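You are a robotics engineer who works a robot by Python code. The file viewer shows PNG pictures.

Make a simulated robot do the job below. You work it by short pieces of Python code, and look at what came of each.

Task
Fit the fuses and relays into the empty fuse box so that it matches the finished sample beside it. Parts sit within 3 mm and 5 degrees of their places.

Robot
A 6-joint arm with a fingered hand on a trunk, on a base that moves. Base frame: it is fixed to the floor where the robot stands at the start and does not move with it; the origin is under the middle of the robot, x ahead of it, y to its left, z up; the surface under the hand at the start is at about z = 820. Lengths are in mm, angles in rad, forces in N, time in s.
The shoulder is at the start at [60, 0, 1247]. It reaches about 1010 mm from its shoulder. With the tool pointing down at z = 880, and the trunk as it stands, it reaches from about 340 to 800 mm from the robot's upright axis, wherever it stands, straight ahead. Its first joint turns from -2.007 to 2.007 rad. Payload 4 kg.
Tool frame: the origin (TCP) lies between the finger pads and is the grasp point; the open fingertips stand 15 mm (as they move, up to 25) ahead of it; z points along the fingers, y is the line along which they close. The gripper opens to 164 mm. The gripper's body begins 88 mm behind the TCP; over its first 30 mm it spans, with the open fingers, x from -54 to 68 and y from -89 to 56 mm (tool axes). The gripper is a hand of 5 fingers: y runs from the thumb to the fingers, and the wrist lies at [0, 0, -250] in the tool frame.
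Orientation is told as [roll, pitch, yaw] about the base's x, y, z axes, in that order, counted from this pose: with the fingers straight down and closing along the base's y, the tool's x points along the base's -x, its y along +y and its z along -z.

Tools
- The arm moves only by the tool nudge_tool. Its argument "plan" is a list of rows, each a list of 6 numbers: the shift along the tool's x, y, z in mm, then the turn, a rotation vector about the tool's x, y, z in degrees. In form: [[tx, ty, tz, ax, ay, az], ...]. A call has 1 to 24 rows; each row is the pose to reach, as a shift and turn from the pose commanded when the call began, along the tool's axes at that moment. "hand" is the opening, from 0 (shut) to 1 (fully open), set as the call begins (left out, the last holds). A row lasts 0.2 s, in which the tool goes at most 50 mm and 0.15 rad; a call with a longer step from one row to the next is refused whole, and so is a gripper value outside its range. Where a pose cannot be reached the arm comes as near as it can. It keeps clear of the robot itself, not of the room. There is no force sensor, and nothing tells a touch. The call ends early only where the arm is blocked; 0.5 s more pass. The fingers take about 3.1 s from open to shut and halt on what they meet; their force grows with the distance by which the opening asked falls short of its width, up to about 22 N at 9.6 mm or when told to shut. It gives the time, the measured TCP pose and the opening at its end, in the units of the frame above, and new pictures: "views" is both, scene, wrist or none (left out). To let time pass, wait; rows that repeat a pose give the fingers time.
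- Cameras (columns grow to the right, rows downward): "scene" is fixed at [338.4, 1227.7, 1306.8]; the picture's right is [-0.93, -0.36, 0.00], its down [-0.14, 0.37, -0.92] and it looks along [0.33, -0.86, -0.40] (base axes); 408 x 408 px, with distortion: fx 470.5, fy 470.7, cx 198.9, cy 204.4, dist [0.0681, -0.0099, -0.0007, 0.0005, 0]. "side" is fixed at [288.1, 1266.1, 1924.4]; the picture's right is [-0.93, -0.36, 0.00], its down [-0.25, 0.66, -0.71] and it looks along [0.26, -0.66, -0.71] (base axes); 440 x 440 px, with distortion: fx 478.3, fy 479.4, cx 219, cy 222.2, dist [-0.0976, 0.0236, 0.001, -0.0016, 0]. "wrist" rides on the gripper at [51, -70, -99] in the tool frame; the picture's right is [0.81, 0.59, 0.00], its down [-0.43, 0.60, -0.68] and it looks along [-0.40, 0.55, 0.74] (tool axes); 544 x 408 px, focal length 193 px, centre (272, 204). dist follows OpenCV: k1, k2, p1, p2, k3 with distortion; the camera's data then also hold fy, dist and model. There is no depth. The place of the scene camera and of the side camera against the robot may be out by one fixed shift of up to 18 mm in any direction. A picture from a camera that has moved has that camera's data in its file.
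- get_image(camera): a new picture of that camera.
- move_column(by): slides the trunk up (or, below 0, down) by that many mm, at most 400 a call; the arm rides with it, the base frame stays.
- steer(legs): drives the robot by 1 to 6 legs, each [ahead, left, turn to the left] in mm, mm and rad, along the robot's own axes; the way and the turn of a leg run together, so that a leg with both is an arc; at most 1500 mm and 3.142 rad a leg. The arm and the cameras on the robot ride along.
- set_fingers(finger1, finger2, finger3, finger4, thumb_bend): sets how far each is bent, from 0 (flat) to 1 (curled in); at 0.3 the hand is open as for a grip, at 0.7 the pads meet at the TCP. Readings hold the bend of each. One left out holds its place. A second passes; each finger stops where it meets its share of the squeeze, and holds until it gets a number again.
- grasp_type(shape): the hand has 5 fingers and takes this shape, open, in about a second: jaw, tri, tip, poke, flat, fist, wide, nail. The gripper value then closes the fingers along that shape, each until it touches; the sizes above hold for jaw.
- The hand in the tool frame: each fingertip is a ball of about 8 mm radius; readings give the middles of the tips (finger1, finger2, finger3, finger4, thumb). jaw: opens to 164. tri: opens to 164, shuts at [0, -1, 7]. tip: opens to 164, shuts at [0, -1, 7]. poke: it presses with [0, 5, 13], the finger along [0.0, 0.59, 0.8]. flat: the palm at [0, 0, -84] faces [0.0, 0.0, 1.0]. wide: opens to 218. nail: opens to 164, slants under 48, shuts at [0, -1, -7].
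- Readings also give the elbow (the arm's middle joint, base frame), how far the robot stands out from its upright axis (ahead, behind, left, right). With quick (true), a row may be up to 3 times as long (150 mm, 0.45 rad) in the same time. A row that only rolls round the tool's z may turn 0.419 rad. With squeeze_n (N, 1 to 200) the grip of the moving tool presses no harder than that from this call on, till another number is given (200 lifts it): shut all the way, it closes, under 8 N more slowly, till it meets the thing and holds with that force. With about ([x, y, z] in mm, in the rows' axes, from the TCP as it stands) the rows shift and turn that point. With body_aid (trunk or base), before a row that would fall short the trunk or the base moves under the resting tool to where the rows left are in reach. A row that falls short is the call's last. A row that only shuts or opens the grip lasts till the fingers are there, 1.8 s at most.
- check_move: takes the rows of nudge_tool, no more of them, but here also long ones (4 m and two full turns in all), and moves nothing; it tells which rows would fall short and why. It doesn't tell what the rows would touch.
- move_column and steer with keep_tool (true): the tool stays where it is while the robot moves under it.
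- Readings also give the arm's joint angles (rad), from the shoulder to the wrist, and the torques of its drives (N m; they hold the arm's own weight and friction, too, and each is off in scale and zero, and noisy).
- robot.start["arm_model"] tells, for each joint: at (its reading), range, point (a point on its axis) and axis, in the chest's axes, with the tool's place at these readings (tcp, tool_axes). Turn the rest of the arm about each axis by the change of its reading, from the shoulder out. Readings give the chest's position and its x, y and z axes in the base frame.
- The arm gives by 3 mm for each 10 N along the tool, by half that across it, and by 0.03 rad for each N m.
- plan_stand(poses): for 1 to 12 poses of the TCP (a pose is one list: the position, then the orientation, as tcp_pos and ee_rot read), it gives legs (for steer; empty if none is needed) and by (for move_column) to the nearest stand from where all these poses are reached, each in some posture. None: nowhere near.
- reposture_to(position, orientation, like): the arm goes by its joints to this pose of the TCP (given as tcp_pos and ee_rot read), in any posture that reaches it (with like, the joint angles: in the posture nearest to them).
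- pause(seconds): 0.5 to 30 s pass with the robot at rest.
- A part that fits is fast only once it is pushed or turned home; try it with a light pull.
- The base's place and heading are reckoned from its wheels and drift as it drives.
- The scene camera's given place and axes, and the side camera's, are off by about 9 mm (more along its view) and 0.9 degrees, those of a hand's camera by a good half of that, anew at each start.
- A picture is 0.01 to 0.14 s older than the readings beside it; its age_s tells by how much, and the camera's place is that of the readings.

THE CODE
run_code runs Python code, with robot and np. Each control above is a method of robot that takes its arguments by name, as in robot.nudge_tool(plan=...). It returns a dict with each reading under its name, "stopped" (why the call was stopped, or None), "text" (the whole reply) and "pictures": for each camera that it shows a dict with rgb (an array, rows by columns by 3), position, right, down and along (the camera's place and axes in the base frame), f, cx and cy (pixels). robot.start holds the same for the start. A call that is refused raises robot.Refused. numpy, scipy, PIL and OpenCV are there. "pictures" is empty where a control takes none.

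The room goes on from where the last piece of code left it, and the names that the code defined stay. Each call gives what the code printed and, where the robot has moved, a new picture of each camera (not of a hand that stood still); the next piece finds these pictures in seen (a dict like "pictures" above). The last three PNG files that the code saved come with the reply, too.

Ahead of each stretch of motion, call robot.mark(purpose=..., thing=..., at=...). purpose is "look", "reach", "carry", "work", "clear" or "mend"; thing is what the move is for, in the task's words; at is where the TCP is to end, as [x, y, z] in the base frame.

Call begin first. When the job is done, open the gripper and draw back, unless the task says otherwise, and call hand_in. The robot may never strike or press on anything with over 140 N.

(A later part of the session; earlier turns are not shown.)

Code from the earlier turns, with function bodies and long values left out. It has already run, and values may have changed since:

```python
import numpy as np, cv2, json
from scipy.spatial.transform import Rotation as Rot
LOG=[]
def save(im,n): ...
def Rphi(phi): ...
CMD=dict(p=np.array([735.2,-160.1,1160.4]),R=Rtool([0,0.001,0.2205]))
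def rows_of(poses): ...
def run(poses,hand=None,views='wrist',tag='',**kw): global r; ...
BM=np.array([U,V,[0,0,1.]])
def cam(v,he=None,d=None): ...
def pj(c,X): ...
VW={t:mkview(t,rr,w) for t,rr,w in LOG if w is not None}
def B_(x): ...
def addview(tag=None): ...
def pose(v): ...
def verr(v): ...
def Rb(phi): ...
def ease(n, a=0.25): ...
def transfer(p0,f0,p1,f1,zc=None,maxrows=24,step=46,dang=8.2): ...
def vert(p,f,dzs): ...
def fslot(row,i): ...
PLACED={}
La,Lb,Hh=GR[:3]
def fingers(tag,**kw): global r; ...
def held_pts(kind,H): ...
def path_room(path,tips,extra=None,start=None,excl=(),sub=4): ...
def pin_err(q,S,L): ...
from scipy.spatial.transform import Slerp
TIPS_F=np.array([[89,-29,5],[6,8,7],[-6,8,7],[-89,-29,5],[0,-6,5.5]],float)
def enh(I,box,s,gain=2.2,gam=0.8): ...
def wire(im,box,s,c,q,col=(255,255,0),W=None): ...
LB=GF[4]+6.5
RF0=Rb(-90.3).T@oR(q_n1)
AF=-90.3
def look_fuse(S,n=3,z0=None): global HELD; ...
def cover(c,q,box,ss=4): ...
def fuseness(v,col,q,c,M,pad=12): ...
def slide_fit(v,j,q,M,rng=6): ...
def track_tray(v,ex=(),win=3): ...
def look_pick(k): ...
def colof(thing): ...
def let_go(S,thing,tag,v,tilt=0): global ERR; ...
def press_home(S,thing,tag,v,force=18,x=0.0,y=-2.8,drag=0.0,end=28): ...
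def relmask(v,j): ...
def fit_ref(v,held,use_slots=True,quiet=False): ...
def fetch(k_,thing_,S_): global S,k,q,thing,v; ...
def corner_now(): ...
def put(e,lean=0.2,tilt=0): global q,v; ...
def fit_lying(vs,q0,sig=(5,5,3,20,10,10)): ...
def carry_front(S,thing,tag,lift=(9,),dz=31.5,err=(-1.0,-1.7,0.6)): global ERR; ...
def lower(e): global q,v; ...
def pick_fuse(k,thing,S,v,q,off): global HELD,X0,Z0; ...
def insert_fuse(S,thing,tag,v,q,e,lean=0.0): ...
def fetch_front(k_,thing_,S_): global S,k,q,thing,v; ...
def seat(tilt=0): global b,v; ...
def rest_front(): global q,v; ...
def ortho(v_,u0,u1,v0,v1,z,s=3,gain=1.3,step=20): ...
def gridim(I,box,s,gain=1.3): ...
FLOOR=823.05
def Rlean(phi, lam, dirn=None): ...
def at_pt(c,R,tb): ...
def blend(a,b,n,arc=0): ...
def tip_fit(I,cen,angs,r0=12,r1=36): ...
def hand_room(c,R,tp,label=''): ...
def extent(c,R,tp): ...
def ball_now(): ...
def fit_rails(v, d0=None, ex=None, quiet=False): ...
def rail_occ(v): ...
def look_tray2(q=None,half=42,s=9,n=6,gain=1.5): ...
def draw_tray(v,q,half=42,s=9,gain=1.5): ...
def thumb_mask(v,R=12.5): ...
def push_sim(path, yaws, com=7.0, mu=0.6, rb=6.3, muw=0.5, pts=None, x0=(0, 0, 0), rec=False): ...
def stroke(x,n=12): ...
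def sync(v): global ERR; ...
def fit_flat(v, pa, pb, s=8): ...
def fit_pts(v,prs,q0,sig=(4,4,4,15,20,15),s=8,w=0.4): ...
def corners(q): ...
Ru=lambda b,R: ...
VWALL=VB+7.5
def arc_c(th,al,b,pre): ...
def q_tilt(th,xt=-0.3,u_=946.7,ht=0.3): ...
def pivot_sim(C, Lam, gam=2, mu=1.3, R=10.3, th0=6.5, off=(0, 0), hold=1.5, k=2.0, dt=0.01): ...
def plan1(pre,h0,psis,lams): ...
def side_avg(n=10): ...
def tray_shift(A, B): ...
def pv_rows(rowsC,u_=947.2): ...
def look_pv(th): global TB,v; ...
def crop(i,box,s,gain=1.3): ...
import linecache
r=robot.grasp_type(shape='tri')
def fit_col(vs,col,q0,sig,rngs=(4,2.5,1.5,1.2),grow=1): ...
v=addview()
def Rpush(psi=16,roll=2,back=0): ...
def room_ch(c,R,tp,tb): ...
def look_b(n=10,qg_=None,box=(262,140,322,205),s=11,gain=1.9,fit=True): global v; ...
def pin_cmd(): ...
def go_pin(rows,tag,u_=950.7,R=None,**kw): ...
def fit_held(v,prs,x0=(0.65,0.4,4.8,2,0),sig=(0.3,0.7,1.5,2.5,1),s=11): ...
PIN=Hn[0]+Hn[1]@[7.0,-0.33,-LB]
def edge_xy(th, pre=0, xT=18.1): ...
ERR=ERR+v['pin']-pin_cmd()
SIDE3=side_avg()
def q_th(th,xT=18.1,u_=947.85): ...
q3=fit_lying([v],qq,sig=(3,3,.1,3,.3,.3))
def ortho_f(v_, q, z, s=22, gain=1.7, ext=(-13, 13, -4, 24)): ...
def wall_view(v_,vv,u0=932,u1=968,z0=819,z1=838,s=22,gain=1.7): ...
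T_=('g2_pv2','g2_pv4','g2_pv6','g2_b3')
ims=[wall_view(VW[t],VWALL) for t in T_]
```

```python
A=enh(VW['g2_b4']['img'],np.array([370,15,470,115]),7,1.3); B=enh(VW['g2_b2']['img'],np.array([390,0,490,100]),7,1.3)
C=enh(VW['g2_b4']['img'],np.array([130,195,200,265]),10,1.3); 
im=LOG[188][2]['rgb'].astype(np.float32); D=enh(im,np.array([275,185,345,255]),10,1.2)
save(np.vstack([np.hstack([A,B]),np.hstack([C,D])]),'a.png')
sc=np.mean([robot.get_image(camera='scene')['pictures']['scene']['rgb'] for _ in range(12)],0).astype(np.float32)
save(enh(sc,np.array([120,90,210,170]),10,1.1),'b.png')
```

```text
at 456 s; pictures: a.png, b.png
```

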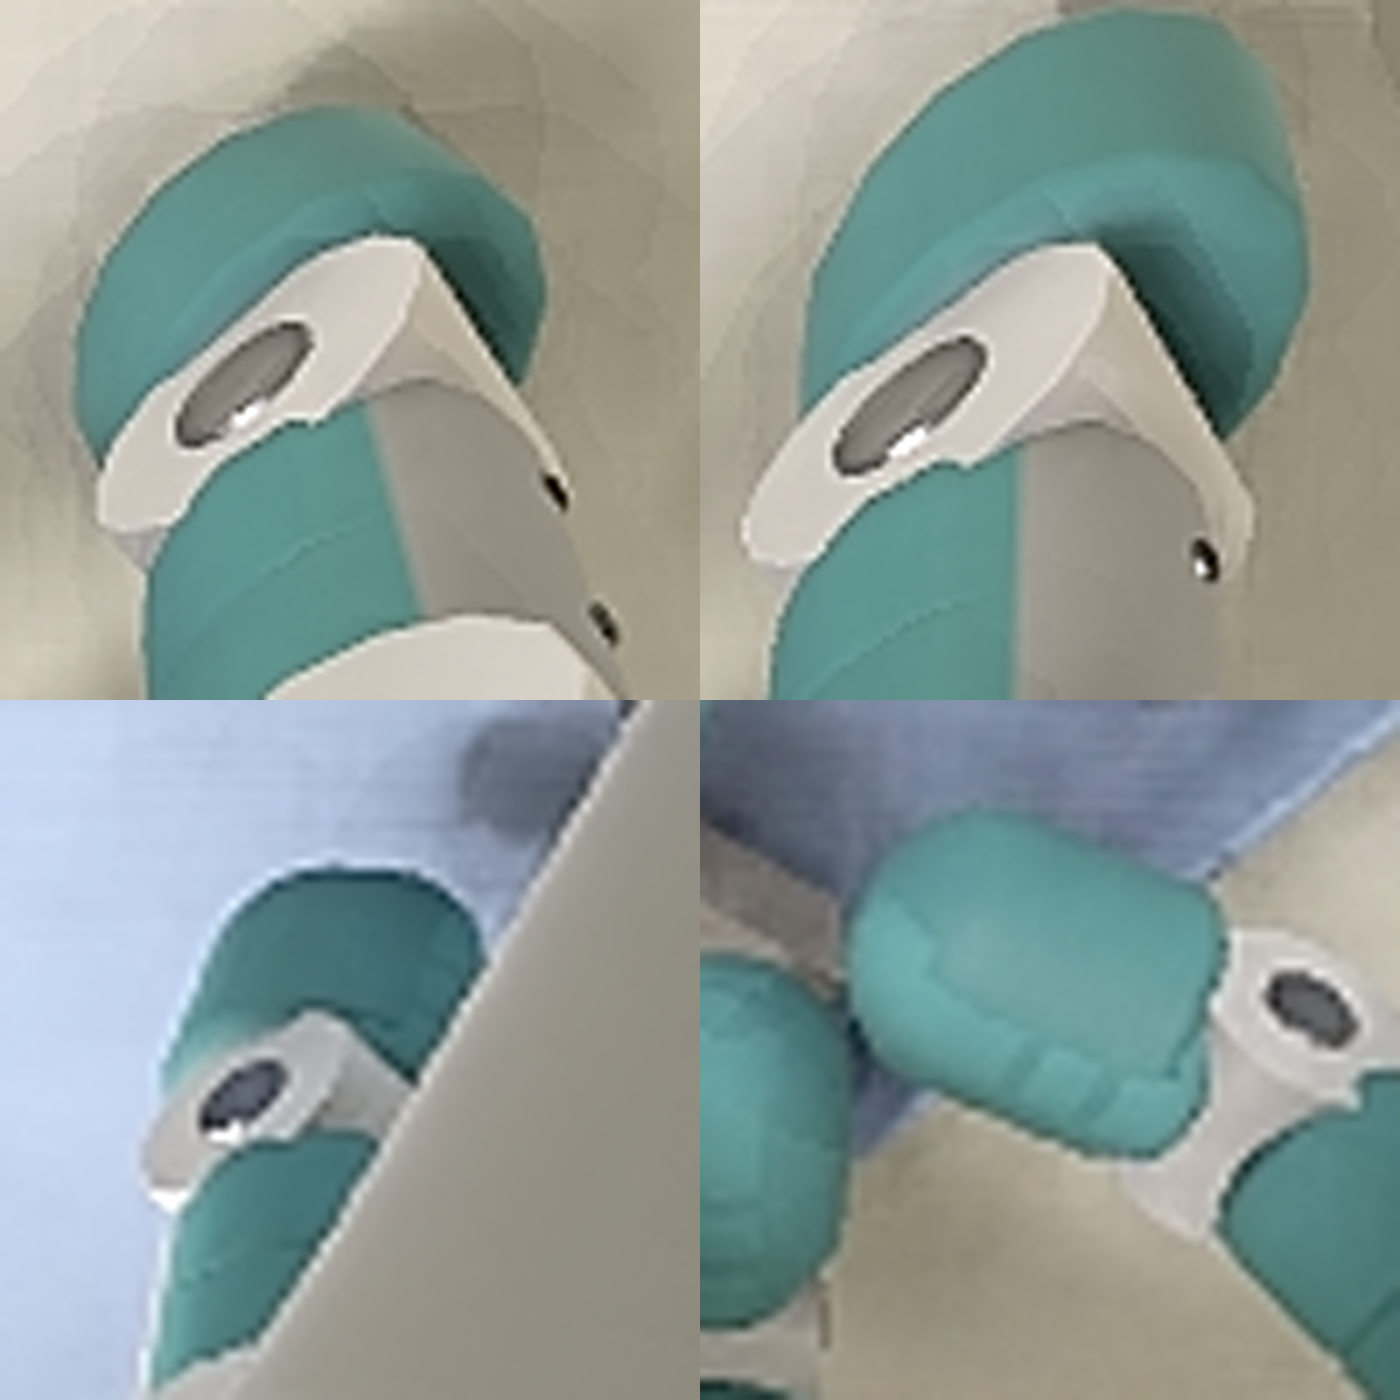

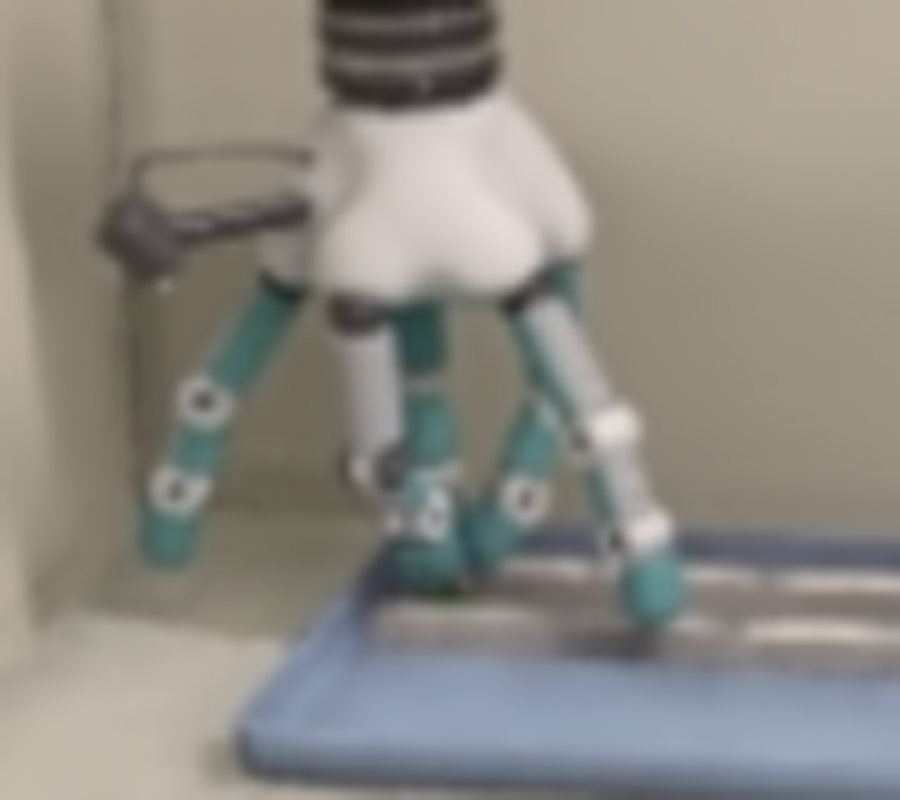

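```python
ERR=ERR+v['pin']-pin_cmd(); print(ERR)
v['d'][2]=1.0; q3=fit_lying([v],q3,sig=(3,3,.1,3,.3,.3))
tpB=np.array(r['fingertips'],float); T1=tpB[0].copy(); print(T1)
R0_=BM@CMD['R']; c0=BM@CMD['p']+ERR+R0_@T1; RD=Rlean(-108,15,0); print(c0-[0,VWALL,FLOOR])
uE=q3[0]+9.1; cA=np.array([uE+2.5,VWALL+12.8,FLOOR+25]); sl=Slerp([0,1],Rot.from_matrix([R0_,RD]))
seq=[(c0+[0,0,7],R0_)]+[(c0+[0,0,7]+(cA-c0-[0,0,7])*s_+[0,0,9*np.sin(np.pi*s_)**0.7 if s_<0.999 else 0],sl(min(1,s_*1.15)).as_matrix()) for s_ in ease(6,0.3)]
hP=12.3
seq+=[(np.r_[cA[:2],FLOOR+h],RD) for h in(18,13.5,hP)]+[(np.r_[cA[:2],FLOOR+hP]+np.array([-45,3,0])*s_,RD) for s_ in ease(6,0.3)]
cE=seq[-1][0]; seq+=[(cE+[0,0,dz],RD) for dz in(5,16)]+[(cE+[-8,6,30],sl(0.6).as_matrix()),(cE+[-14,12,38],sl(0.35).as_matrix())]
for c,R_ in seq:
    o=room_ch(c,R_,tpB-[0,0,2.5],T1); pin=c+R_@(PIN-T1); print((c-[0,VWALL,FLOOR]).round(1),o,'blue',(pin-[0,VWALL,FLOOR]).round(0))
path=[at_pt(c,R_,T1) for c,R_ in seq]; print(len(path),robot.check_move(plan=rows_of(path))['text'][:60])
```

```text
[-0.34  1.12  1.81]
[ 947.9  -378.62  825.45 -180.52   87.48    0.59] 30 0.07338963271821353 [0.24 0.13 0.1  1.35 0.3  0.3 ]
[ 89.2 -29.1   5.2]
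[1038.41   20.04   23.83]
[1038.4   20.    30.8] {'A': (16.8, 4), 'B': (13.0, 2), 'rim': (19.9, 2), 'low': [21.2, 23.7, 25.3, 24.3, 24.3], 'umax': 1049} blue [951.  14.  17.]
[1033.2   19.6   33.4] {'A': (20.9, 5), 'B': (16.8, 2), 'rim': (26.4, 2), 'low': [23.8, 27.8, 29.6, 30.0, 28.5], 'umax': 1044} blue [946.  14.  21.]
[1017.6   18.1   36.6] {'A': (28.1, 5), 'B': (24.1, 2), 'rim': (36.2, 1), 'low': [26.8, 35.4, 37.9, 42.5, 36.3], 'umax': 1029} blue [930.  13.  28.]
[999.   16.4  36.9] {'A': (33.9, 5), 'B': (29.6, 2), 'rim': (21.1, 1), 'low': [27.1, 41.2, 44.4, 53.9, 42.3], 'umax': 1011} blue [911.  12.  34.]
[980.3  14.7  33.8] {'A': (28.9, 1), 'B': (23.0, 1), 'rim': (9.1, 1), 'low': [23.9, 43.4, 47.4, 61.8, 44.8], 'umax': 993} blue [892.  12.  36.]
[964.7  13.3  28.4] {'A': (21.8, 1), 'B': (11.6, 1), 'rim': (4.6, 1), 'low': [18.4, 40.9, 45.4, 62.4, 42.4], 'umax': 979} blue [876.  11.  34.]
[959.5  12.8  25. ] {'A': (20.4, 1), 'B': (8.4, 1), 'rim': (4.8, 1), 'low': [15.1, 37.5, 42.0, 59.1, 39.1], 'umax': 973} blue [871.  10.  30.]
[959.5  12.8  18. ] {'A': (18.2, 1), 'B': (4.4, 1), 'rim': (1.5, 1), 'low': [8.1, 30.5, 35.0, 52.1, 32.1], 'umax': 973} blue [871.  10.  23.]
[959.5  12.8  13.5] {'A': (17.6, 1), 'B': (3.3, 1), 'rim': (0.7, 1), 'low': [3.6, 26.0, 30.5, 47.6, 27.6], 'umax': 973} blue [871.  10.  19.]
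[959.5  12.8  12.3] {'A': (17.6, 1), 'B': (3.2, 1), 'rim': (0.5, 1), 'low': [2.4, 24.8, 29.3, 46.4, 26.4], 'umax': 973} blue [871.  10.  18.]
[956.5  13.   12.3] {'A': (17.4, 1), 'B': (3.4, 1), 'rim': (3.4, 1), 'low': [2.4, 24.8, 29.3, 46.4, 26.4], 'umax': 970} blue [868.  10.  18.]
[947.7  13.6  12.3] {'A': (16.8, 1), 'B': (4.0, 1), 'rim': (12.2, 1), 'low': [2.4, 24.8, 29.3, 46.4, 26.4], 'umax': 961} blue [859.  11.  18.]
[937.   14.3  12.3] {'A': (16.1, 1), 'B': (4.7, 1), 'rim': (22.7, 1), 'low': [2.4, 24.8, 29.3, 46.4, 26.4], 'umax': 951} blue [849.  12.  18.]
[926.3  15.   12.3] {'A': (15.4, 1), 'B': (5.4, 1), 'rim': (33.2, 1), 'low': [2.4, 24.8, 29.3, 46.4, 26.4], 'umax': 940} blue [838.  12.  18.]
[917.5  15.6  12.3] {'A': (14.8, 1), 'B': (6.0, 1), 'rim': (42.0, 1), 'low': [2.4, 24.8, 29.3, 46.4, 26.4], 'umax': 931} blue [829.  13.  18.]
[914.5  15.8  12.3] {'A': (14.6, 1), 'B': (6.2, 1), 'rim': (44.9, 1), 'low': [2.4, 24.8, 29.3, 46.4, 26.4], 'umax': 928} blue [826.  13.  18.]
[914.5  15.8  17.3] {'A': (15.1, 1), 'B': (7.0, 1), 'rim': (45.7, 1), 'low': [7.4, 29.8, 34.3, 51.4, 31.4], 'umax': 928} blue [826.  13.  23.]
[914.5  15.8  28.3] {'A': (19.4, 1), 'B': (12.9, 1), 'rim': (47.6, 1), 'low': [18.4, 40.8, 45.3, 62.4, 42.4], 'umax': 928} blue [826.  13.  34.]
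[906.5  21.8  42.3] {'A': (25.5, 1), 'B': (27.6, 1), 'rim': (59.6, 1), 'low': [32.5, 47.0, 50.4, 60.3, 48.2], 'umax': 919} blue [818.  18.  40.]
[900.5  27.8  50.3] {'A': (30.4, 1), 'B': (37.6, 1), 'rim': (68.5, 1), 'low': [40.6, 50.1, 52.7, 58.2, 51.0], 'umax': 912} blue [812.  23.  43.]
20 every row is in reach
fingertips at the last pose, as now be
at 456 s; pictures: scene, wrist, side
```

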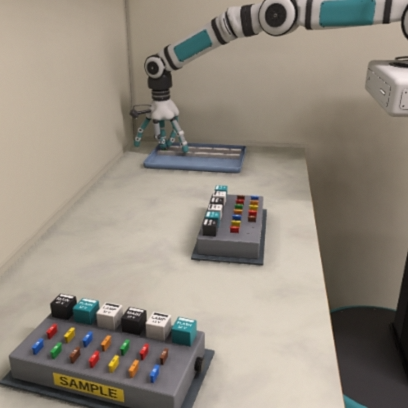

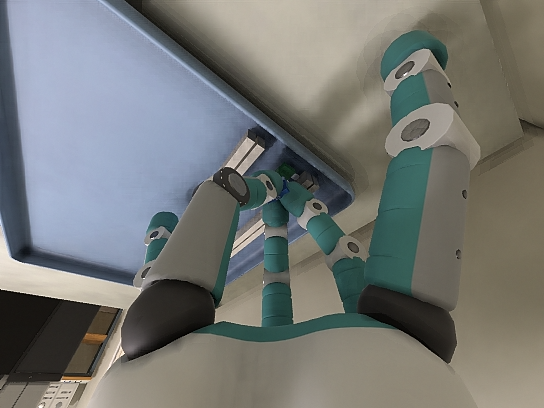

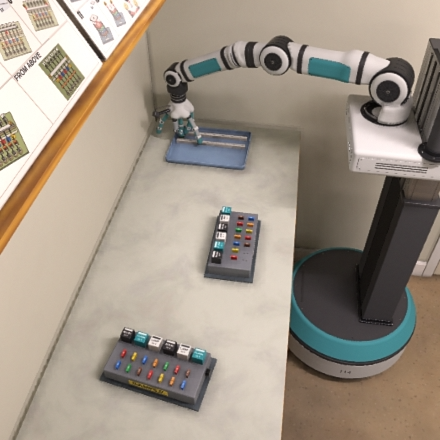

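```python
seq=[(c-[0.5*(i>=6),0,0],R_) for i,(c,R_) in enumerate(seq)]; path=[at_pt(c,R_,T1) for c,R_ in seq]
robot.mark(purpose="mend",thing="green fuse: slide it away from the tray's rim",at=[float(x) for x in path[15][0]])
run(path,tag='g2_dr3'); q4=q3+[-45,3,0,0,0,0]
v=addview(); v['img']=v['avg']=np.mean([robot.get_image(camera='wrist')['pictures']['wrist']['rgb'] for _ in range(8)],0).astype(np.float32)
fit_rails(v,d0=[1,2.5,1,0,0,0.008]); print(pj(cam(v),[q4[:3],q3[:3]]))
save(ortho(v,850,990,-420,-330,825.5,s=6,gain=1.5,step=10),'a.png')
```

```text
g2_dr3 t 461.3 stop None uvz [ 806.43 -374.03  889.9 ] err [-1.32 -2.59  2.4 ] rot [ 0.08  0.12 -0.13] w 5.1
 rails: n 86 39 0 d [ 1.    0.72 -0.28] [ 0.01 -0.    0.81] sig [2.   0.09 0.18] rms 0.07 err [-0.49 -1.99  2.  ] [0.07 0.19 0.65]
[[378.55  45.81]
 [470.63 -42.68]]
at 461 s; pictures: scene, wrist, side, a.png
```

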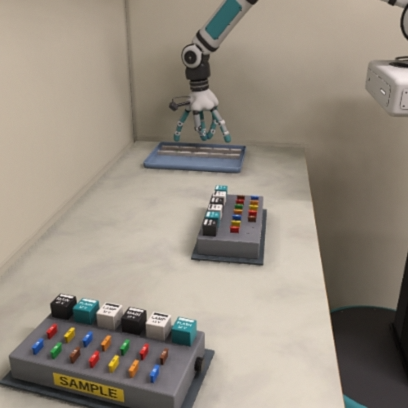

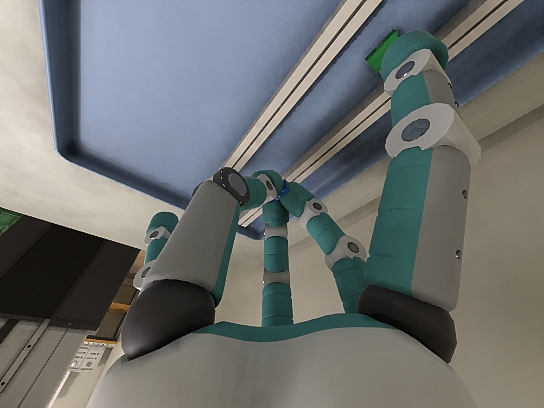

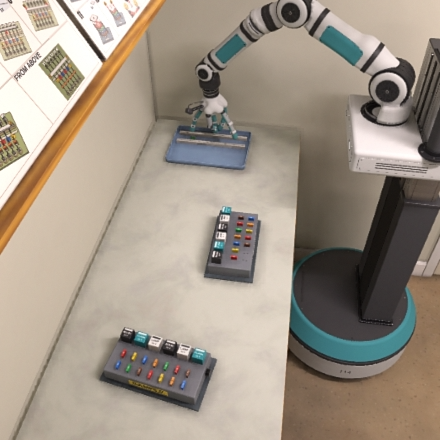

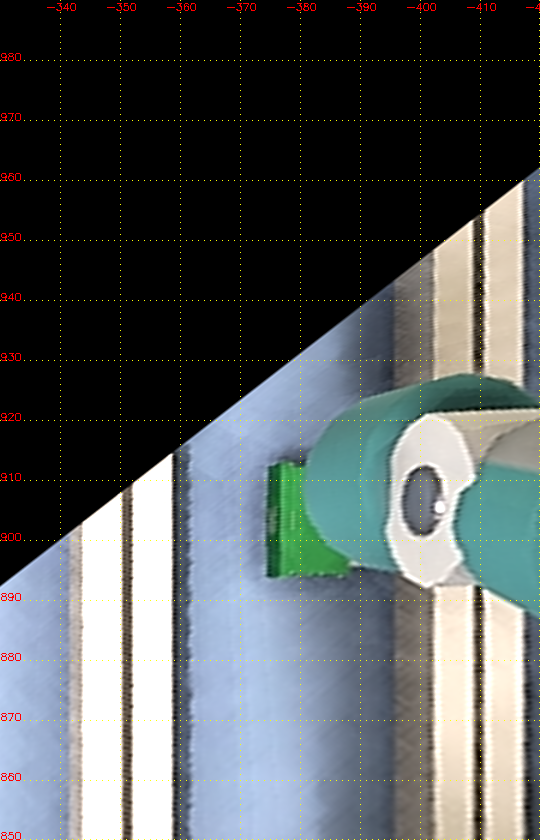

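```python
q4=np.array([903.5,-375.3,825.9,-180.5,87,0.5]); ERRT=verr(v)[0].copy()
k='b1'; thing='blue fuse'; S=fslot(1,1); X0,Z0=0.63,3.9; HELD=(np.array([X0,0.3,Z0]),RF0)
ERR=np.array([-0.5,-1.9,0.3]); p=BM@CMD['p']+ERR; Ra=CMD['R'].copy(); pt=S[:3]+[0,0,31.5]-Rb(AF)@HELD[0]
tr=transfer(p,AF,pt,AF,zc=918,maxrows=22); sl=Slerp([0,1],Rot.from_matrix([Ra,Rphi(AF)])); n=len(tr)
path=[(a,sl(min(1,(i+1)/(n*0.6))).as_matrix()) for i,(a,b) in enumerate(tr)]
print(n,path_room(path,TIPS_F,held_pts('F',HELD)))
robot.mark(purpose="carry",thing=thing,at=[float(x) for x in B_(pt-[0,0,28.5])])
run(path,tag='b1_t'); fingers('b1_tf',finger1=0.0)
v,q=look_fuse(S); assert r['fingertips'][0][0]>103
lower(pin_err(q,S,LB)+[0.3,-0.1])
```

```text
17 {'R6': (6.5, 'row', 11.5, 'finger', 6)}
b1_t t 465.2 stop None uvz [627.15 257.39 912.8 ] err [ 0.88 -1.23  0.27] rot [-0.17  0.34 -0.12] w 5.1
b1_tf t 466.0 None bend [0.09, 0.7, 0.7, 0.27, 0.68] [[110.6, -35.9, -9.1], [5.5, 7.0, 6.5], [-6.3, 6.7, 5.2], [-88.2, -28.8, 5.5], [0.3, -6.6, 5.1]] w 99.5
 ref: slots 1 pts 457 d [-1.17  0.91  0.21] sig [0.09 0.12 0.23] err [-0.7  -0.69  1.52] [-0.07  0.3  -0.06]
 held: corner [285.67 187.7 ] sc 25 x [ 0.65  0.11  4.    2.04 -0.06] blade in tool [ 0.63 -0.57 22.93] yc 0.1 r0 2.1 cost 0.0
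 fuse-home [-0.2   1.4  32.62 -0.12  1.97  0.36] blades [-0.31  2.05] TCP-S [-0.82  1.52 36.62] tq -21.89 tips [[5.5, 7.0, 6.5], [-6.3, 6.7, 5.2], [0.3, -6.6, 5.1]]
b1_p t 467.1 stop None uvz [626.37 254.8  889.2 ] err [ 0.08 -1.88  0.69] rot [-0.06  0.34 -0.12] w 101.7
 ref: slots 0 pts 405 d [-0.49  0.81  0.71] sig [0.08 0.1  0.22] err [-0.68 -1.03  1.66] [-0.09  0.31 -0.07]
 held: corner [286.27 187.25] sc 38 x [ 1.03  0.2   4.24  1.96 -0.2 ] blade in tool [ 0.96 -0.45 23.17] yc 0.1 r0 2.1 cost 0.5
 fuse-home [ 0.21 -0.99  8.5  -0.13  1.87  0.51] blades [ 0.04 -0.37] TCP-S [-0.79 -0.78 12.74] tq -22.0 tips [[5.5, 7.0, 6.5], [-6.3, 6.7, 5.2], [0.3, -6.6, 5.1]]
at 467 s; pictures: scene, wrist, side, a.png
```

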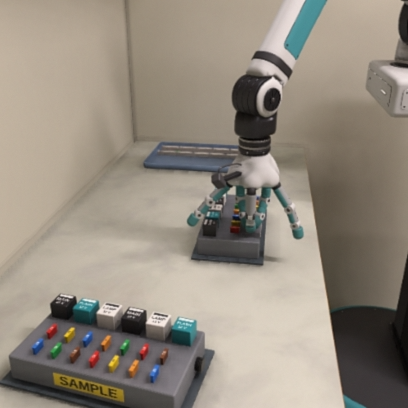

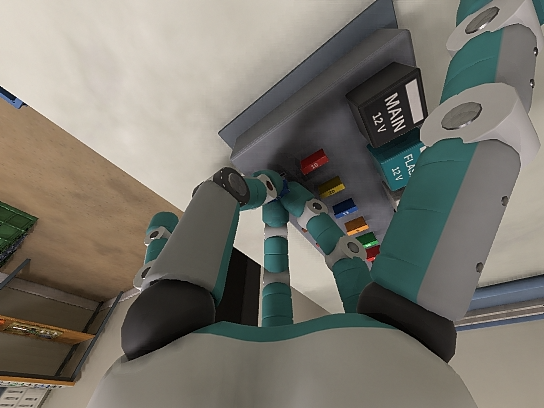

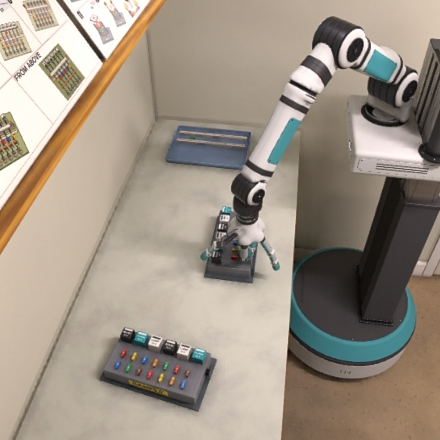

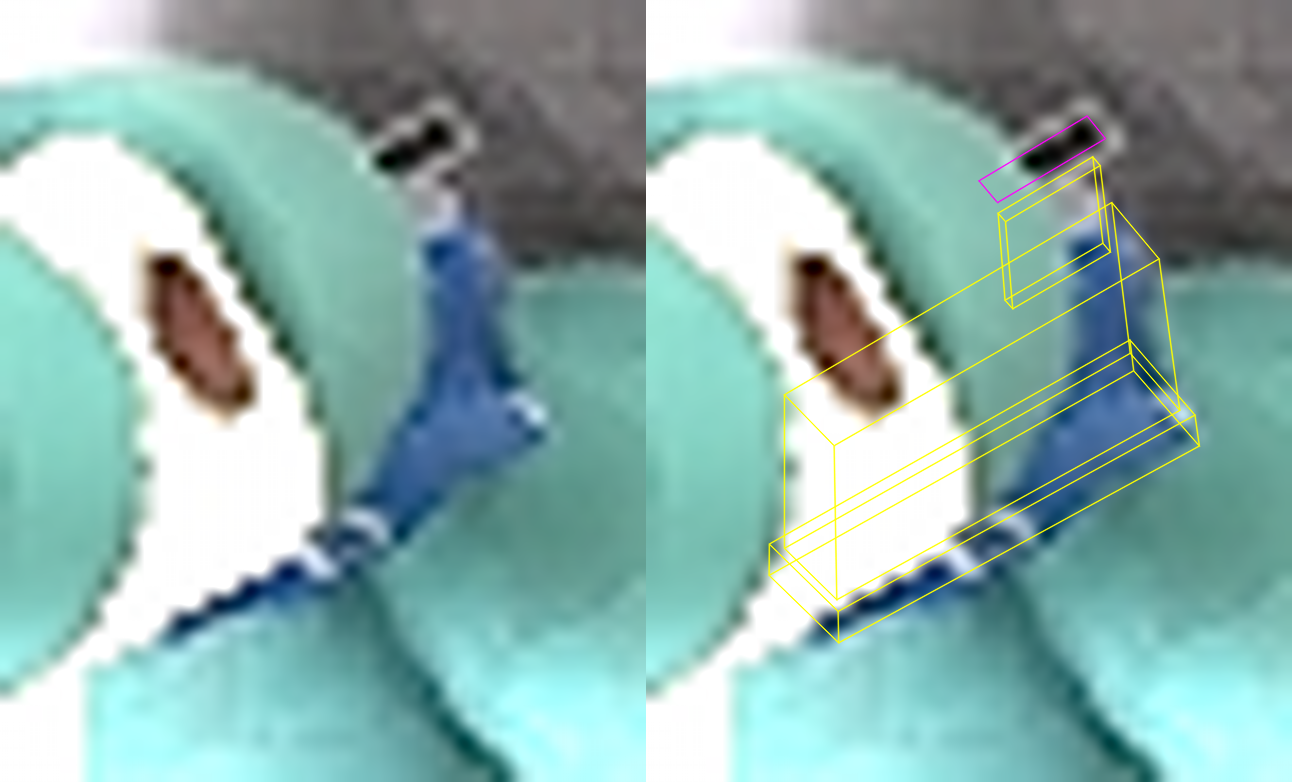

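```python
put([-0.15,-0.45],lean=0.1,tilt=10)
PLACED['F11']=('F',S.copy())
```

```text
b1_i t 468.4 stop None uvz [625.26 256.28 881.1 ] err [-0.49 -0.55  3.89] rot [-0.06  0.23 -0.12] w 101.7
 ref: slots 0 pts 365 d [-0.62 -0.12  0.17] sig [0.09 0.09 0.22] err [-0.72 -1.15  4.22] [-0.06  0.22 -0.09]
 held: corner [286.5  188.28] sc 37 x [ 1.03  0.35  3.28  2.34 -0.12] blade in tool [ 1.   -0.42 22.21] yc 0.1 r0 2.3 cost 0.5
 fuse-home [-0.35 -1.1   0.72 -0.15  2.28  0.33] blades [-0.46 -0.35] TCP-S [-1.37 -0.74  4.  ] tq -17.83 tips [[5.5, 7.0, 6.5], [-5.0, 6.6, 5.3], [0.3, -6.6, 5.1]]
 corner moved [0.21 1.01]
b1_r t 469.8 stop None uvz [623.29 254.77 900.3 ] err [-1.33 -1.55 -0.73] rot [-0.05  0.37 -0.24] w 17.0
 ref: slots 0 pts 507 d [ 0.16 -0.01  0.3 ] sig [0.1  0.1  0.21] err [-1.58 -1.65  0.09] [-0.06  0.36 -0.16]
 proud 2.44 roll 2.1 pitch 0.9 [-0.05  0.01] sig [0.75 1.67 2.14] score 12.6 TCP-S [-3.35 -1.75 23.69]
b1_pr t 472.2 stop None uvz [622.7  255.82 889.3 ] err [-0.48  1.15 12.66] rot [ 0.45 -0.2  -0.09] w 0.0
 ref: slots 0 pts 335 d [-0.62 -0.32  0.24] sig [0.12 0.1  0.28] err [-0.82  1.11 13.01] [ 0.49 -0.16 -0.09]
 pressed: TCP-S [-4.03 -0.64 12.23] thumb over top 6.6 tq -7.54 [[7.4, 3.2, 10.2], [-3.8, 3.4, 9.6], [0.5, -4.6, 5.6]]
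b1_u t 473.3 stop None uvz [624.22 255.28 905.7 ] err [-0.84 -1.12  0.36] rot [-0.11  0.26 -0.19] w 15.3
 ref: slots 0 pts 486 d [-0.35  0.13 -0.6 ] sig [0.11 0.11 0.21] err [-1.42 -1.23  0.19] [-0.06  0.29 -0.18]
 proud -0.50 roll 1.0 pitch 2.0 [-0.08  0.05] sig [0.66 1.42 2.76] score 12.4 TCP-S [-2.76 -1.25 28.1 ]
at 473 s; pictures: scene, wrist, side, c.png, a.png, b.png
```

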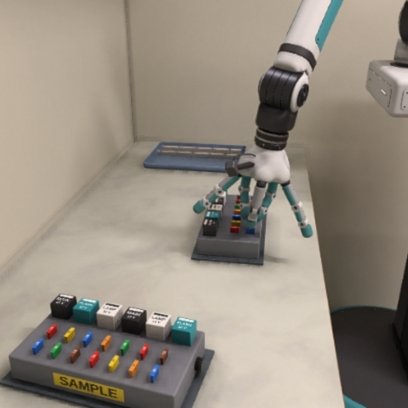

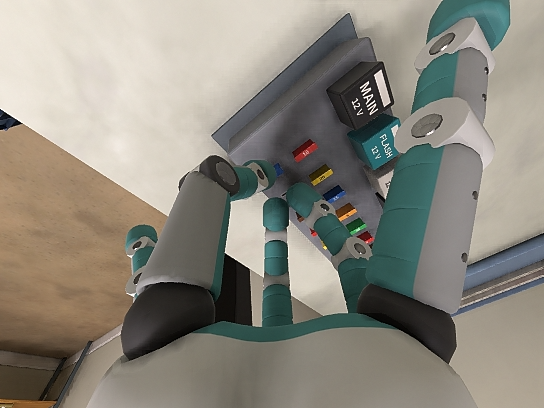

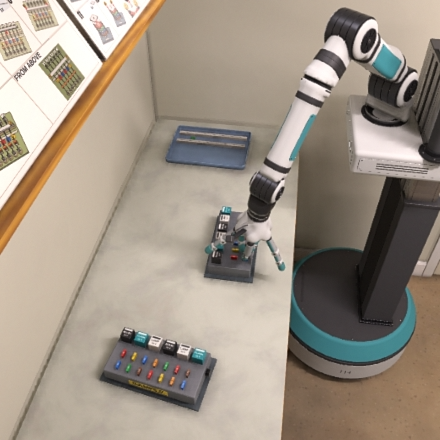

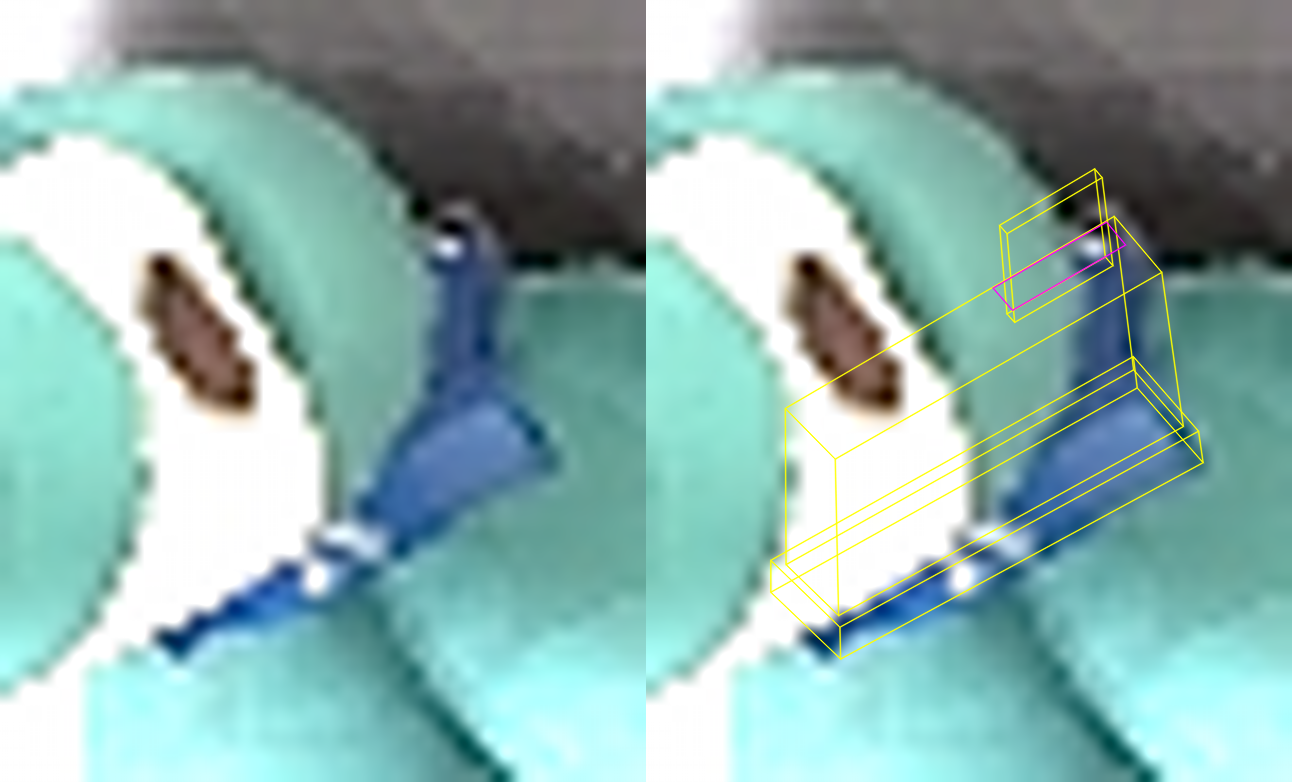

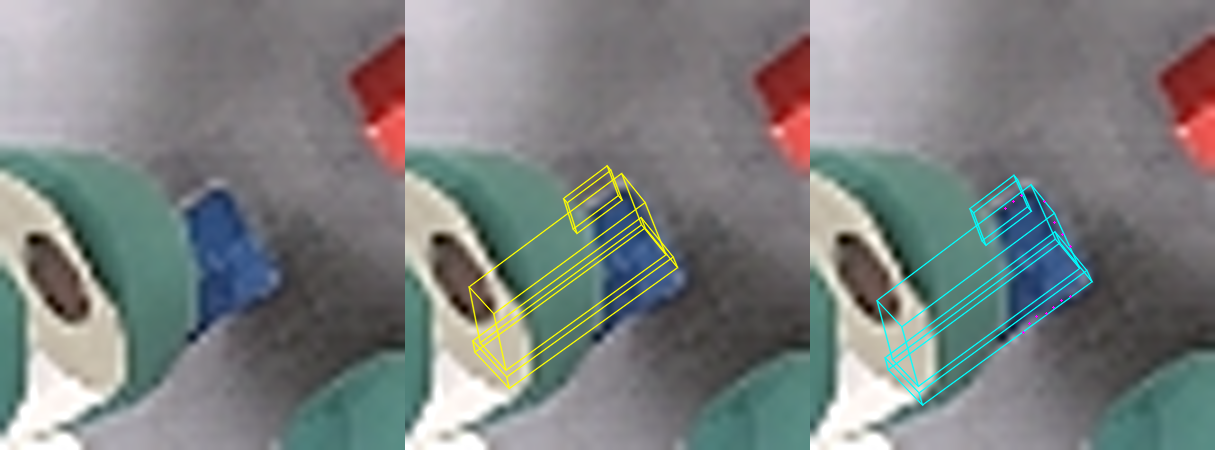

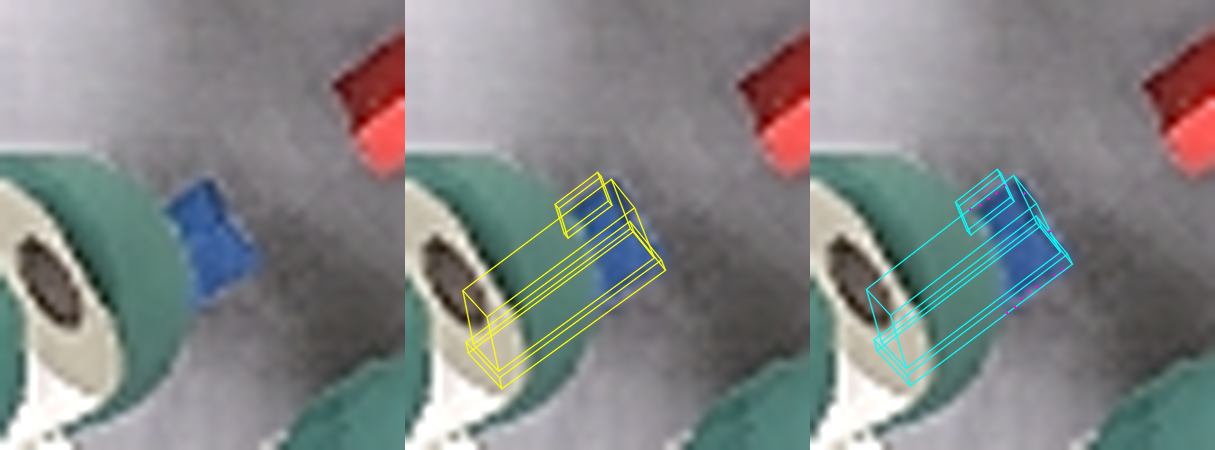

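```python
print(LOG[188][1]['gripper_width'],{k_:(np.round(q_[:3]).tolist()) for k_,(kk,q_) in PLACED.items() if k_ in('R1','R2','F01','F02','F11','F13')},La,Lb,Hh)
PH=-18.0; hc=np.array([903.5,-386.8,869]); ERR=np.array([-0.6,-1.2,0.8])
p=BM@CMD['p']+ERR; Ra=CMD['R'].copy(); p1=p+[6,-14,30]; sl=Slerp([0,1],Rot.from_matrix([Ra,Rphi(-84)]))
up=[(B_(p+(p1-p)*[s_**2,s_**2,s_]-ERR),sl(min(1,s_)).as_matrix()) for s_ in ease(3,0.4)]
print(path_room(up,np.array(r['fingertips'])))
tr=transfer(p1,-84,hc+[0,0,22],PH,zc=935,maxrows=21)+vert(hc,PH,[10,3,0]); print(len(tr))
print(path_room(tr[:8],np.array([[113.3,-36.7,-11.8],[49.6,67.9,8.3],[-49.7,68.1,9.3],[-112.4,-37.1,-10.5],[0.2,-89.8,6.2]]),start=up[-1]))
robot.mark(purpose="mend",thing="green fuse: pinch it flat by its ends",at=[float(x) for x in B_(hc-[0,0,42])])
run(up,views=None,tag='g2_n0'); r=robot.grasp_type(shape='nail')
run(tr,hand=0.2,tag='g2_n1'); print(r['fingertips'],r['bend'])
v=addview(); v['img']=v['avg']=np.mean([robot.get_image(camera='wrist')['pictures']['wrist']['rgb'] for _ in range(8)],0).astype(np.float32)
fit_rails(v,d0=[1,2,0.6,0,0,0.012]); rail_occ(v); q4=fit_lying([v],q4,sig=(3,3,.2,4,.5,.5))
box=np.array([215,125,345,255]); im=enh(v['img'],box,6,1.3); save(np.hstack([im,wire(im,box,6,cam(v),q4)]),'a.png')
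```

```text
19.0 {'R2': [706.0, 229.0, 890.0], 'R1': [706.0, 267.0, 890.0], 'F02': [658.0, 228.0, 877.0], 'F01': [658.0, 256.0, 877.0], 'F13': [626.0, 200.0, 877.0], 'F11': [626.0, 256.0, 877.0]} 13.712490122051053 13.754990014817212 24.78185354459442
{}
21
{}
g2_n0 t 474.5 stop None uvz [629.78 240.72 936.4 ] err [-1.28 -1.69  1.06] rot [-0.11 -0.01 -0.06] w 21.5
g2_n1 t 480.1 stop None uvz [ 902.3  -387.05  868.2 ] err [-1.8  -1.45  0.  ] rot [-0.09  0.09 -0.05] w 32.3
[[112.9, -36.6, -11.2], [13.5, 20.3, -6.5], [-14.3, 19.0, -8.0], [-112.8, -37.2, -11.2], [-0.3, -24.3, -7.4]] [0.0, 0.68, 0.68, 0.0, 0.56]
 rails: n 92 25 6 d [0.7  1.45 1.1 ] [-0.    0.02  0.79] sig [0.25 0.06 0.19] rms 0.08 err [-0.96 -0.6   1.47] [-0.1   0.12  0.74]
[ 904.02 -375.46  825.84 -180.63   86.84    0.46] 32 0.16860873659317496 [0.21 0.13 0.2  1.01 0.49 0.5 ]
at 480 s; pictures: scene, wrist, side, a.png
```

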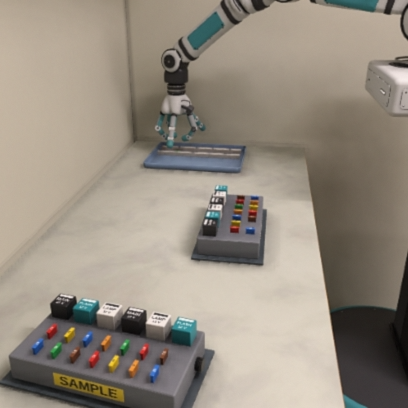

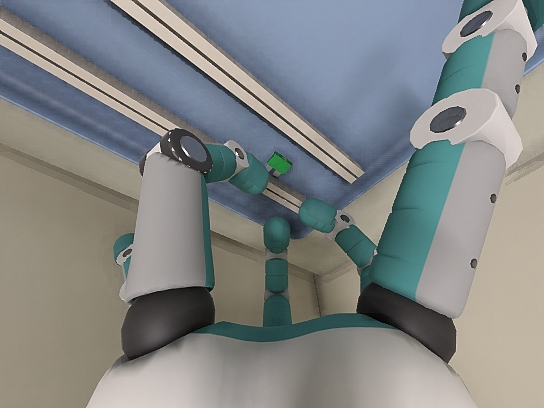

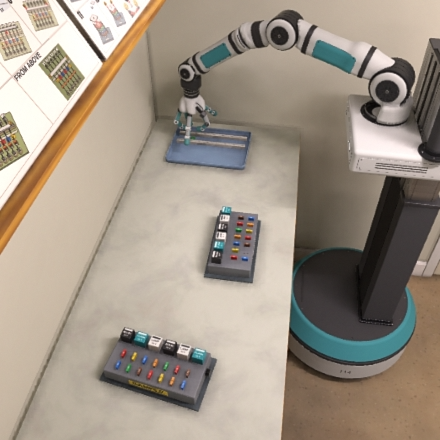

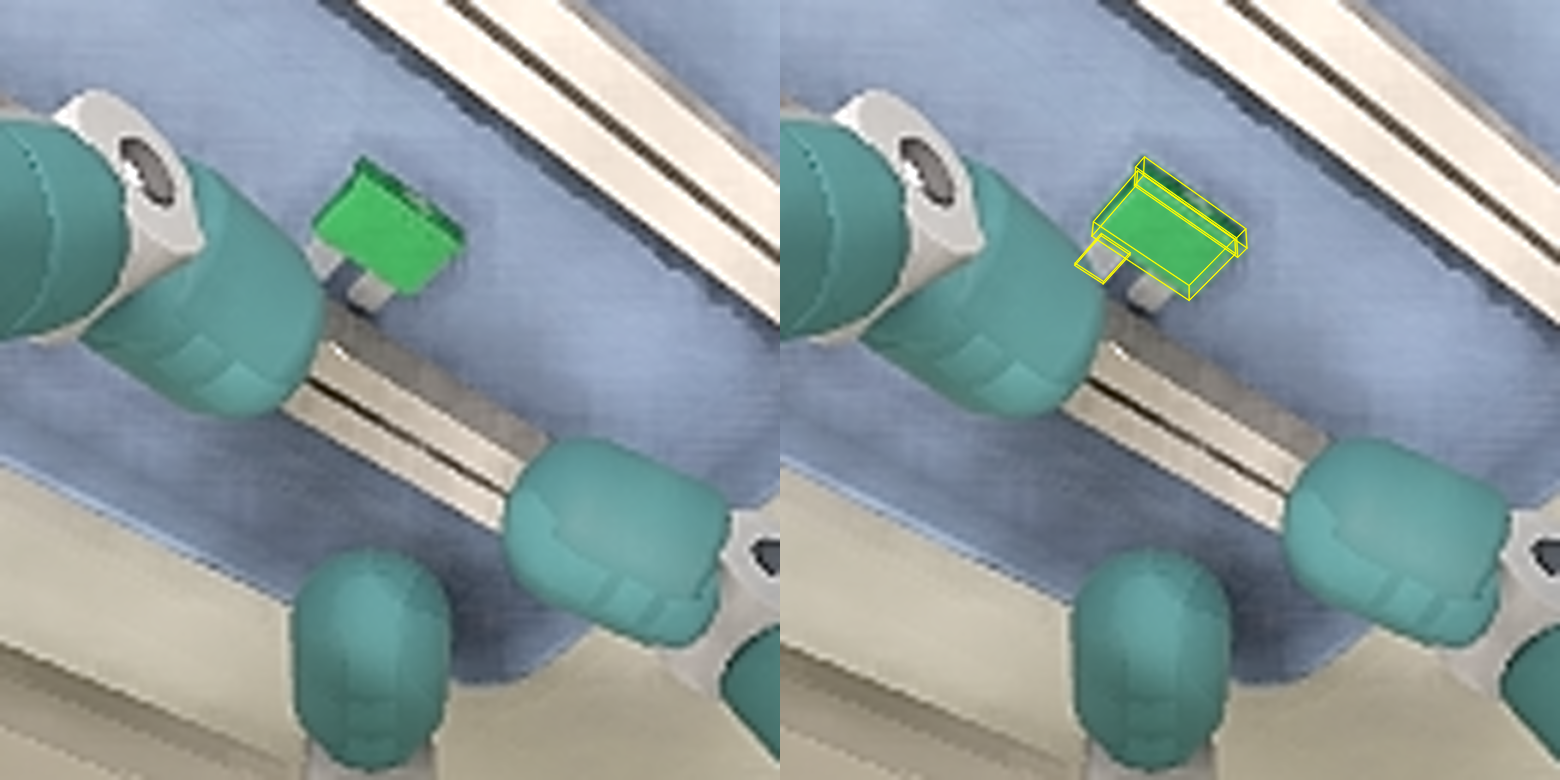

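```python
for i in range(4):
    fingers('g2_nf%d'%i,finger3=0.0)
    if r['fingertips'][2][2]<-9.5 and r['bend'][2]<0.1: break
v=addview(); v['img']=v['avg']=np.mean([robot.get_image(camera='wrist')['pictures']['wrist']['rgb'] for _ in range(6)],0).astype(np.float32)
fit_rails(v,d0=[1,2,0.6,0,0,0.012]); p,R=pose(v); tpN=np.array(r['fingertips'],float); print((tpN@R.T+p-[0,0,FLOOR]).round(1))
```

```text
g2_nf0 t 481.4 None bend [0.0, 0.68, 0.44, 0.0, 0.56] [[112.9, -36.6, -11.2], [13.5, 20.3, -6.5], [-36.5, 49.4, 3.0], [-112.8, -37.2, -11.2], [-0.3, -24.3, -7.4]] w 99.1
g2_nf1 t 482.7 None bend [0.0, 0.68, 0.24, 0.0, 0.54] [[112.9, -36.6, -11.2], [13.5, 20.3, -6.5], [-59.1, 79.8, -2.3], [-112.8, -37.2, -11.2], [-0.3, -24.3, -7.4]] w 99.1
g2_nf2 t 483.9 None bend [0.0, 0.68, 0.04, 0.0, 0.54] [[112.9, -36.6, -11.2], [13.5, 20.3, -6.5], [-68.0, 92.9, -10.2], [-112.8, -37.2, -11.2], [-0.3, -24.3, -7.4]] w 99.1
 rails: n 89 23 6 d [0.78 1.49 1.05] [-0.    0.02  0.8 ] sig [0.25 0.07 0.19] rms 0.09 err [-0.78 -0.89  1.48] [-0.11  0.1   0.73]
[[ 901.9 -267.8   57.6]
 [ 926.7 -379.6   53.1]
 [ 971.9 -479.    56.9]
 [ 834.3 -483.1   58.1]
 [ 880.  -379.5   54.1]]
at 484 s; pictures: scene, wrist, side
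```

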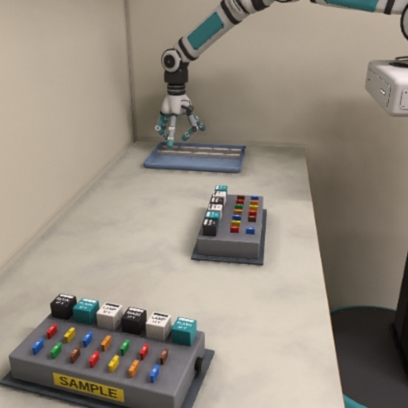

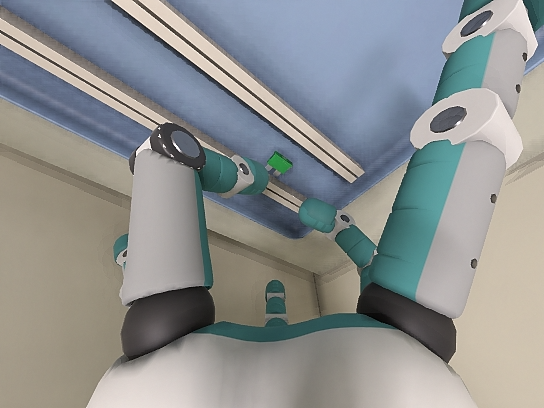

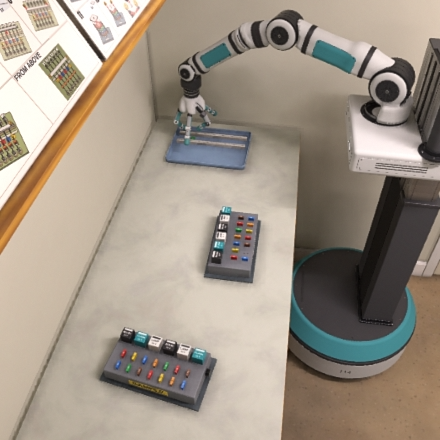

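```python
save(np.hstack([crop(i,(130,110,290,220),4,1.1) for i in range(len(LOG)-4,len(LOG)-2)]),'a.png')
save(np.hstack([crop(i,(130,110,290,220),4,1.1) for i in range(len(LOG)-2,len(LOG))]),'b.png')
print(r['text'])
```

```text
time: 483.9
tcp_pos: [965.2, -181.2, 868.3]
ee_rot: [-0.001, -0.002, -1.666]
gripper_width: 99.1
shape: fingers
bend: [0.0, 0.68, 0.04, 0.0, 0.54]
fingertips: [[112.9, -36.6, -11.2], [13.5, 20.3, -6.5], [-68.0, 92.9, -10.2], [-112.8, -37.2, -11.2], [-0.3, -24.3, -7.4]]
joint angles: [0.335, 1.216, 0.0, 1.0, -0.002, 0.925, -0.019]
joint torques: [0.46, -26.55, 0.33, -9.27, -0.06, 0.09, -0.04]
elbow: [620.3, -142.3, 1330.6]
trunk travel left (down, up): [-775.0, 215.0]
robot x, y, heading: [216.7, -113.4, 0.224]
stands out: [796.0, 342.0, 308.0, 338.0]
chest position: [221.1, -112.5, 1246.8]
chest axes: [[0.9761, 0.2175, -0.0023], [-0.2175, 0.9761, 0.0001], [0.0023, 0.0004, 1.0]]
at 484 s; pictures: a.png, b.png
```

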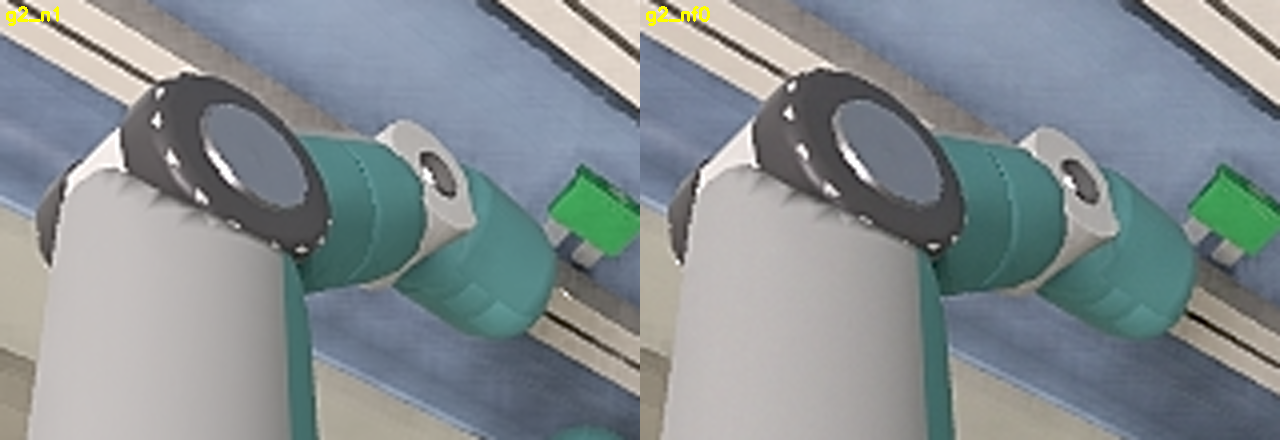

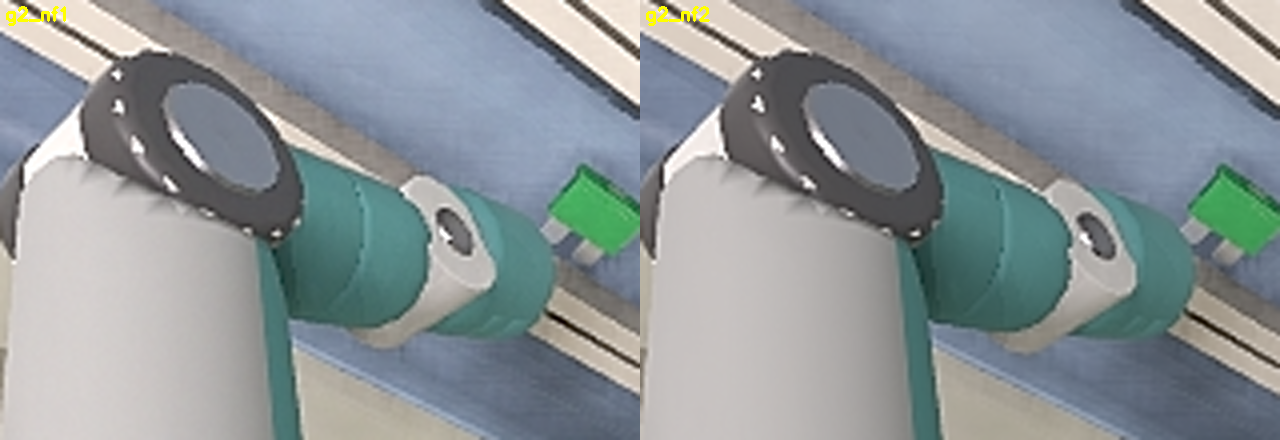

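```python
FL=FLOOR+0.6
ERR=pose(v)[0]-BM@CMD['p']; RN=Rot.from_euler('z',-0.0,degrees=True).as_matrix()@(BM@CMD['R']); TM=(tpN[1]+tpN[4])/2; print(ERR,TM)
cN=np.array([904.0,-379.4,FL])
def go_n(hs,tag,duv=(0,0),**kw): return run([at_pt(cN+[duv[0],duv[1],h],RN,TM) for h in hs],tag=tag,**kw)
go_n([46,32,20,15.2,14.5],'g2_n2')
def look_n(q=None,box=(205,135,345,255),s=6,gain=1.5,n=8):
    global v
    v=addview(); v['img']=v['avg']=np.mean([robot.get_image(camera='wrist')['pictures']['wrist']['rgb'] for _ in range(n)],0).astype(np.float32)
    fit_rails(v,d0=[0.8,1.5,1.0,0,0,0.0138]); p,R=pose(v); print((np.array(r['fingertips'])@R.T+p-[0,0,FL]).round(1).tolist(),r['joint torques'])
    v['box']=box=np.array(box); im=enh(v['img'],box,s,gain); save(np.hstack([im,wire(im,box,s,cam(v),q4 if q is None else q)]),'a.png')
look_n()
```

```text
[-0.78 -0.89  1.48] [ 6.6  -2.   -6.95]
g2_n2 t 485.3 stop None uvz [ 903.28 -386.76  831.8 ] err [-1.36 -1.35  2.08] rot [-0.11  0.04 -0.05] w 99.1
 rails: n 96 32 3 d [0.26 0.81 0.58] [0.   0.02 0.87] sig [0.26 0.08 0.13] rms 0.10 err [-0.32 -0.82  2.31] [-0.1   0.05  0.79]
[[902.8, -267.5, 19.4], [927.7, -379.3, 14.8], [974.8, -480.6, 19.7], [835.4, -482.9, 19.8], [881.0, -379.3, 15.8]] [0.83, -26.06, 0.33, -9.2, -0.12, 0.18, -0.05]
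at 485 s; pictures: scene, wrist, side, a.png
```

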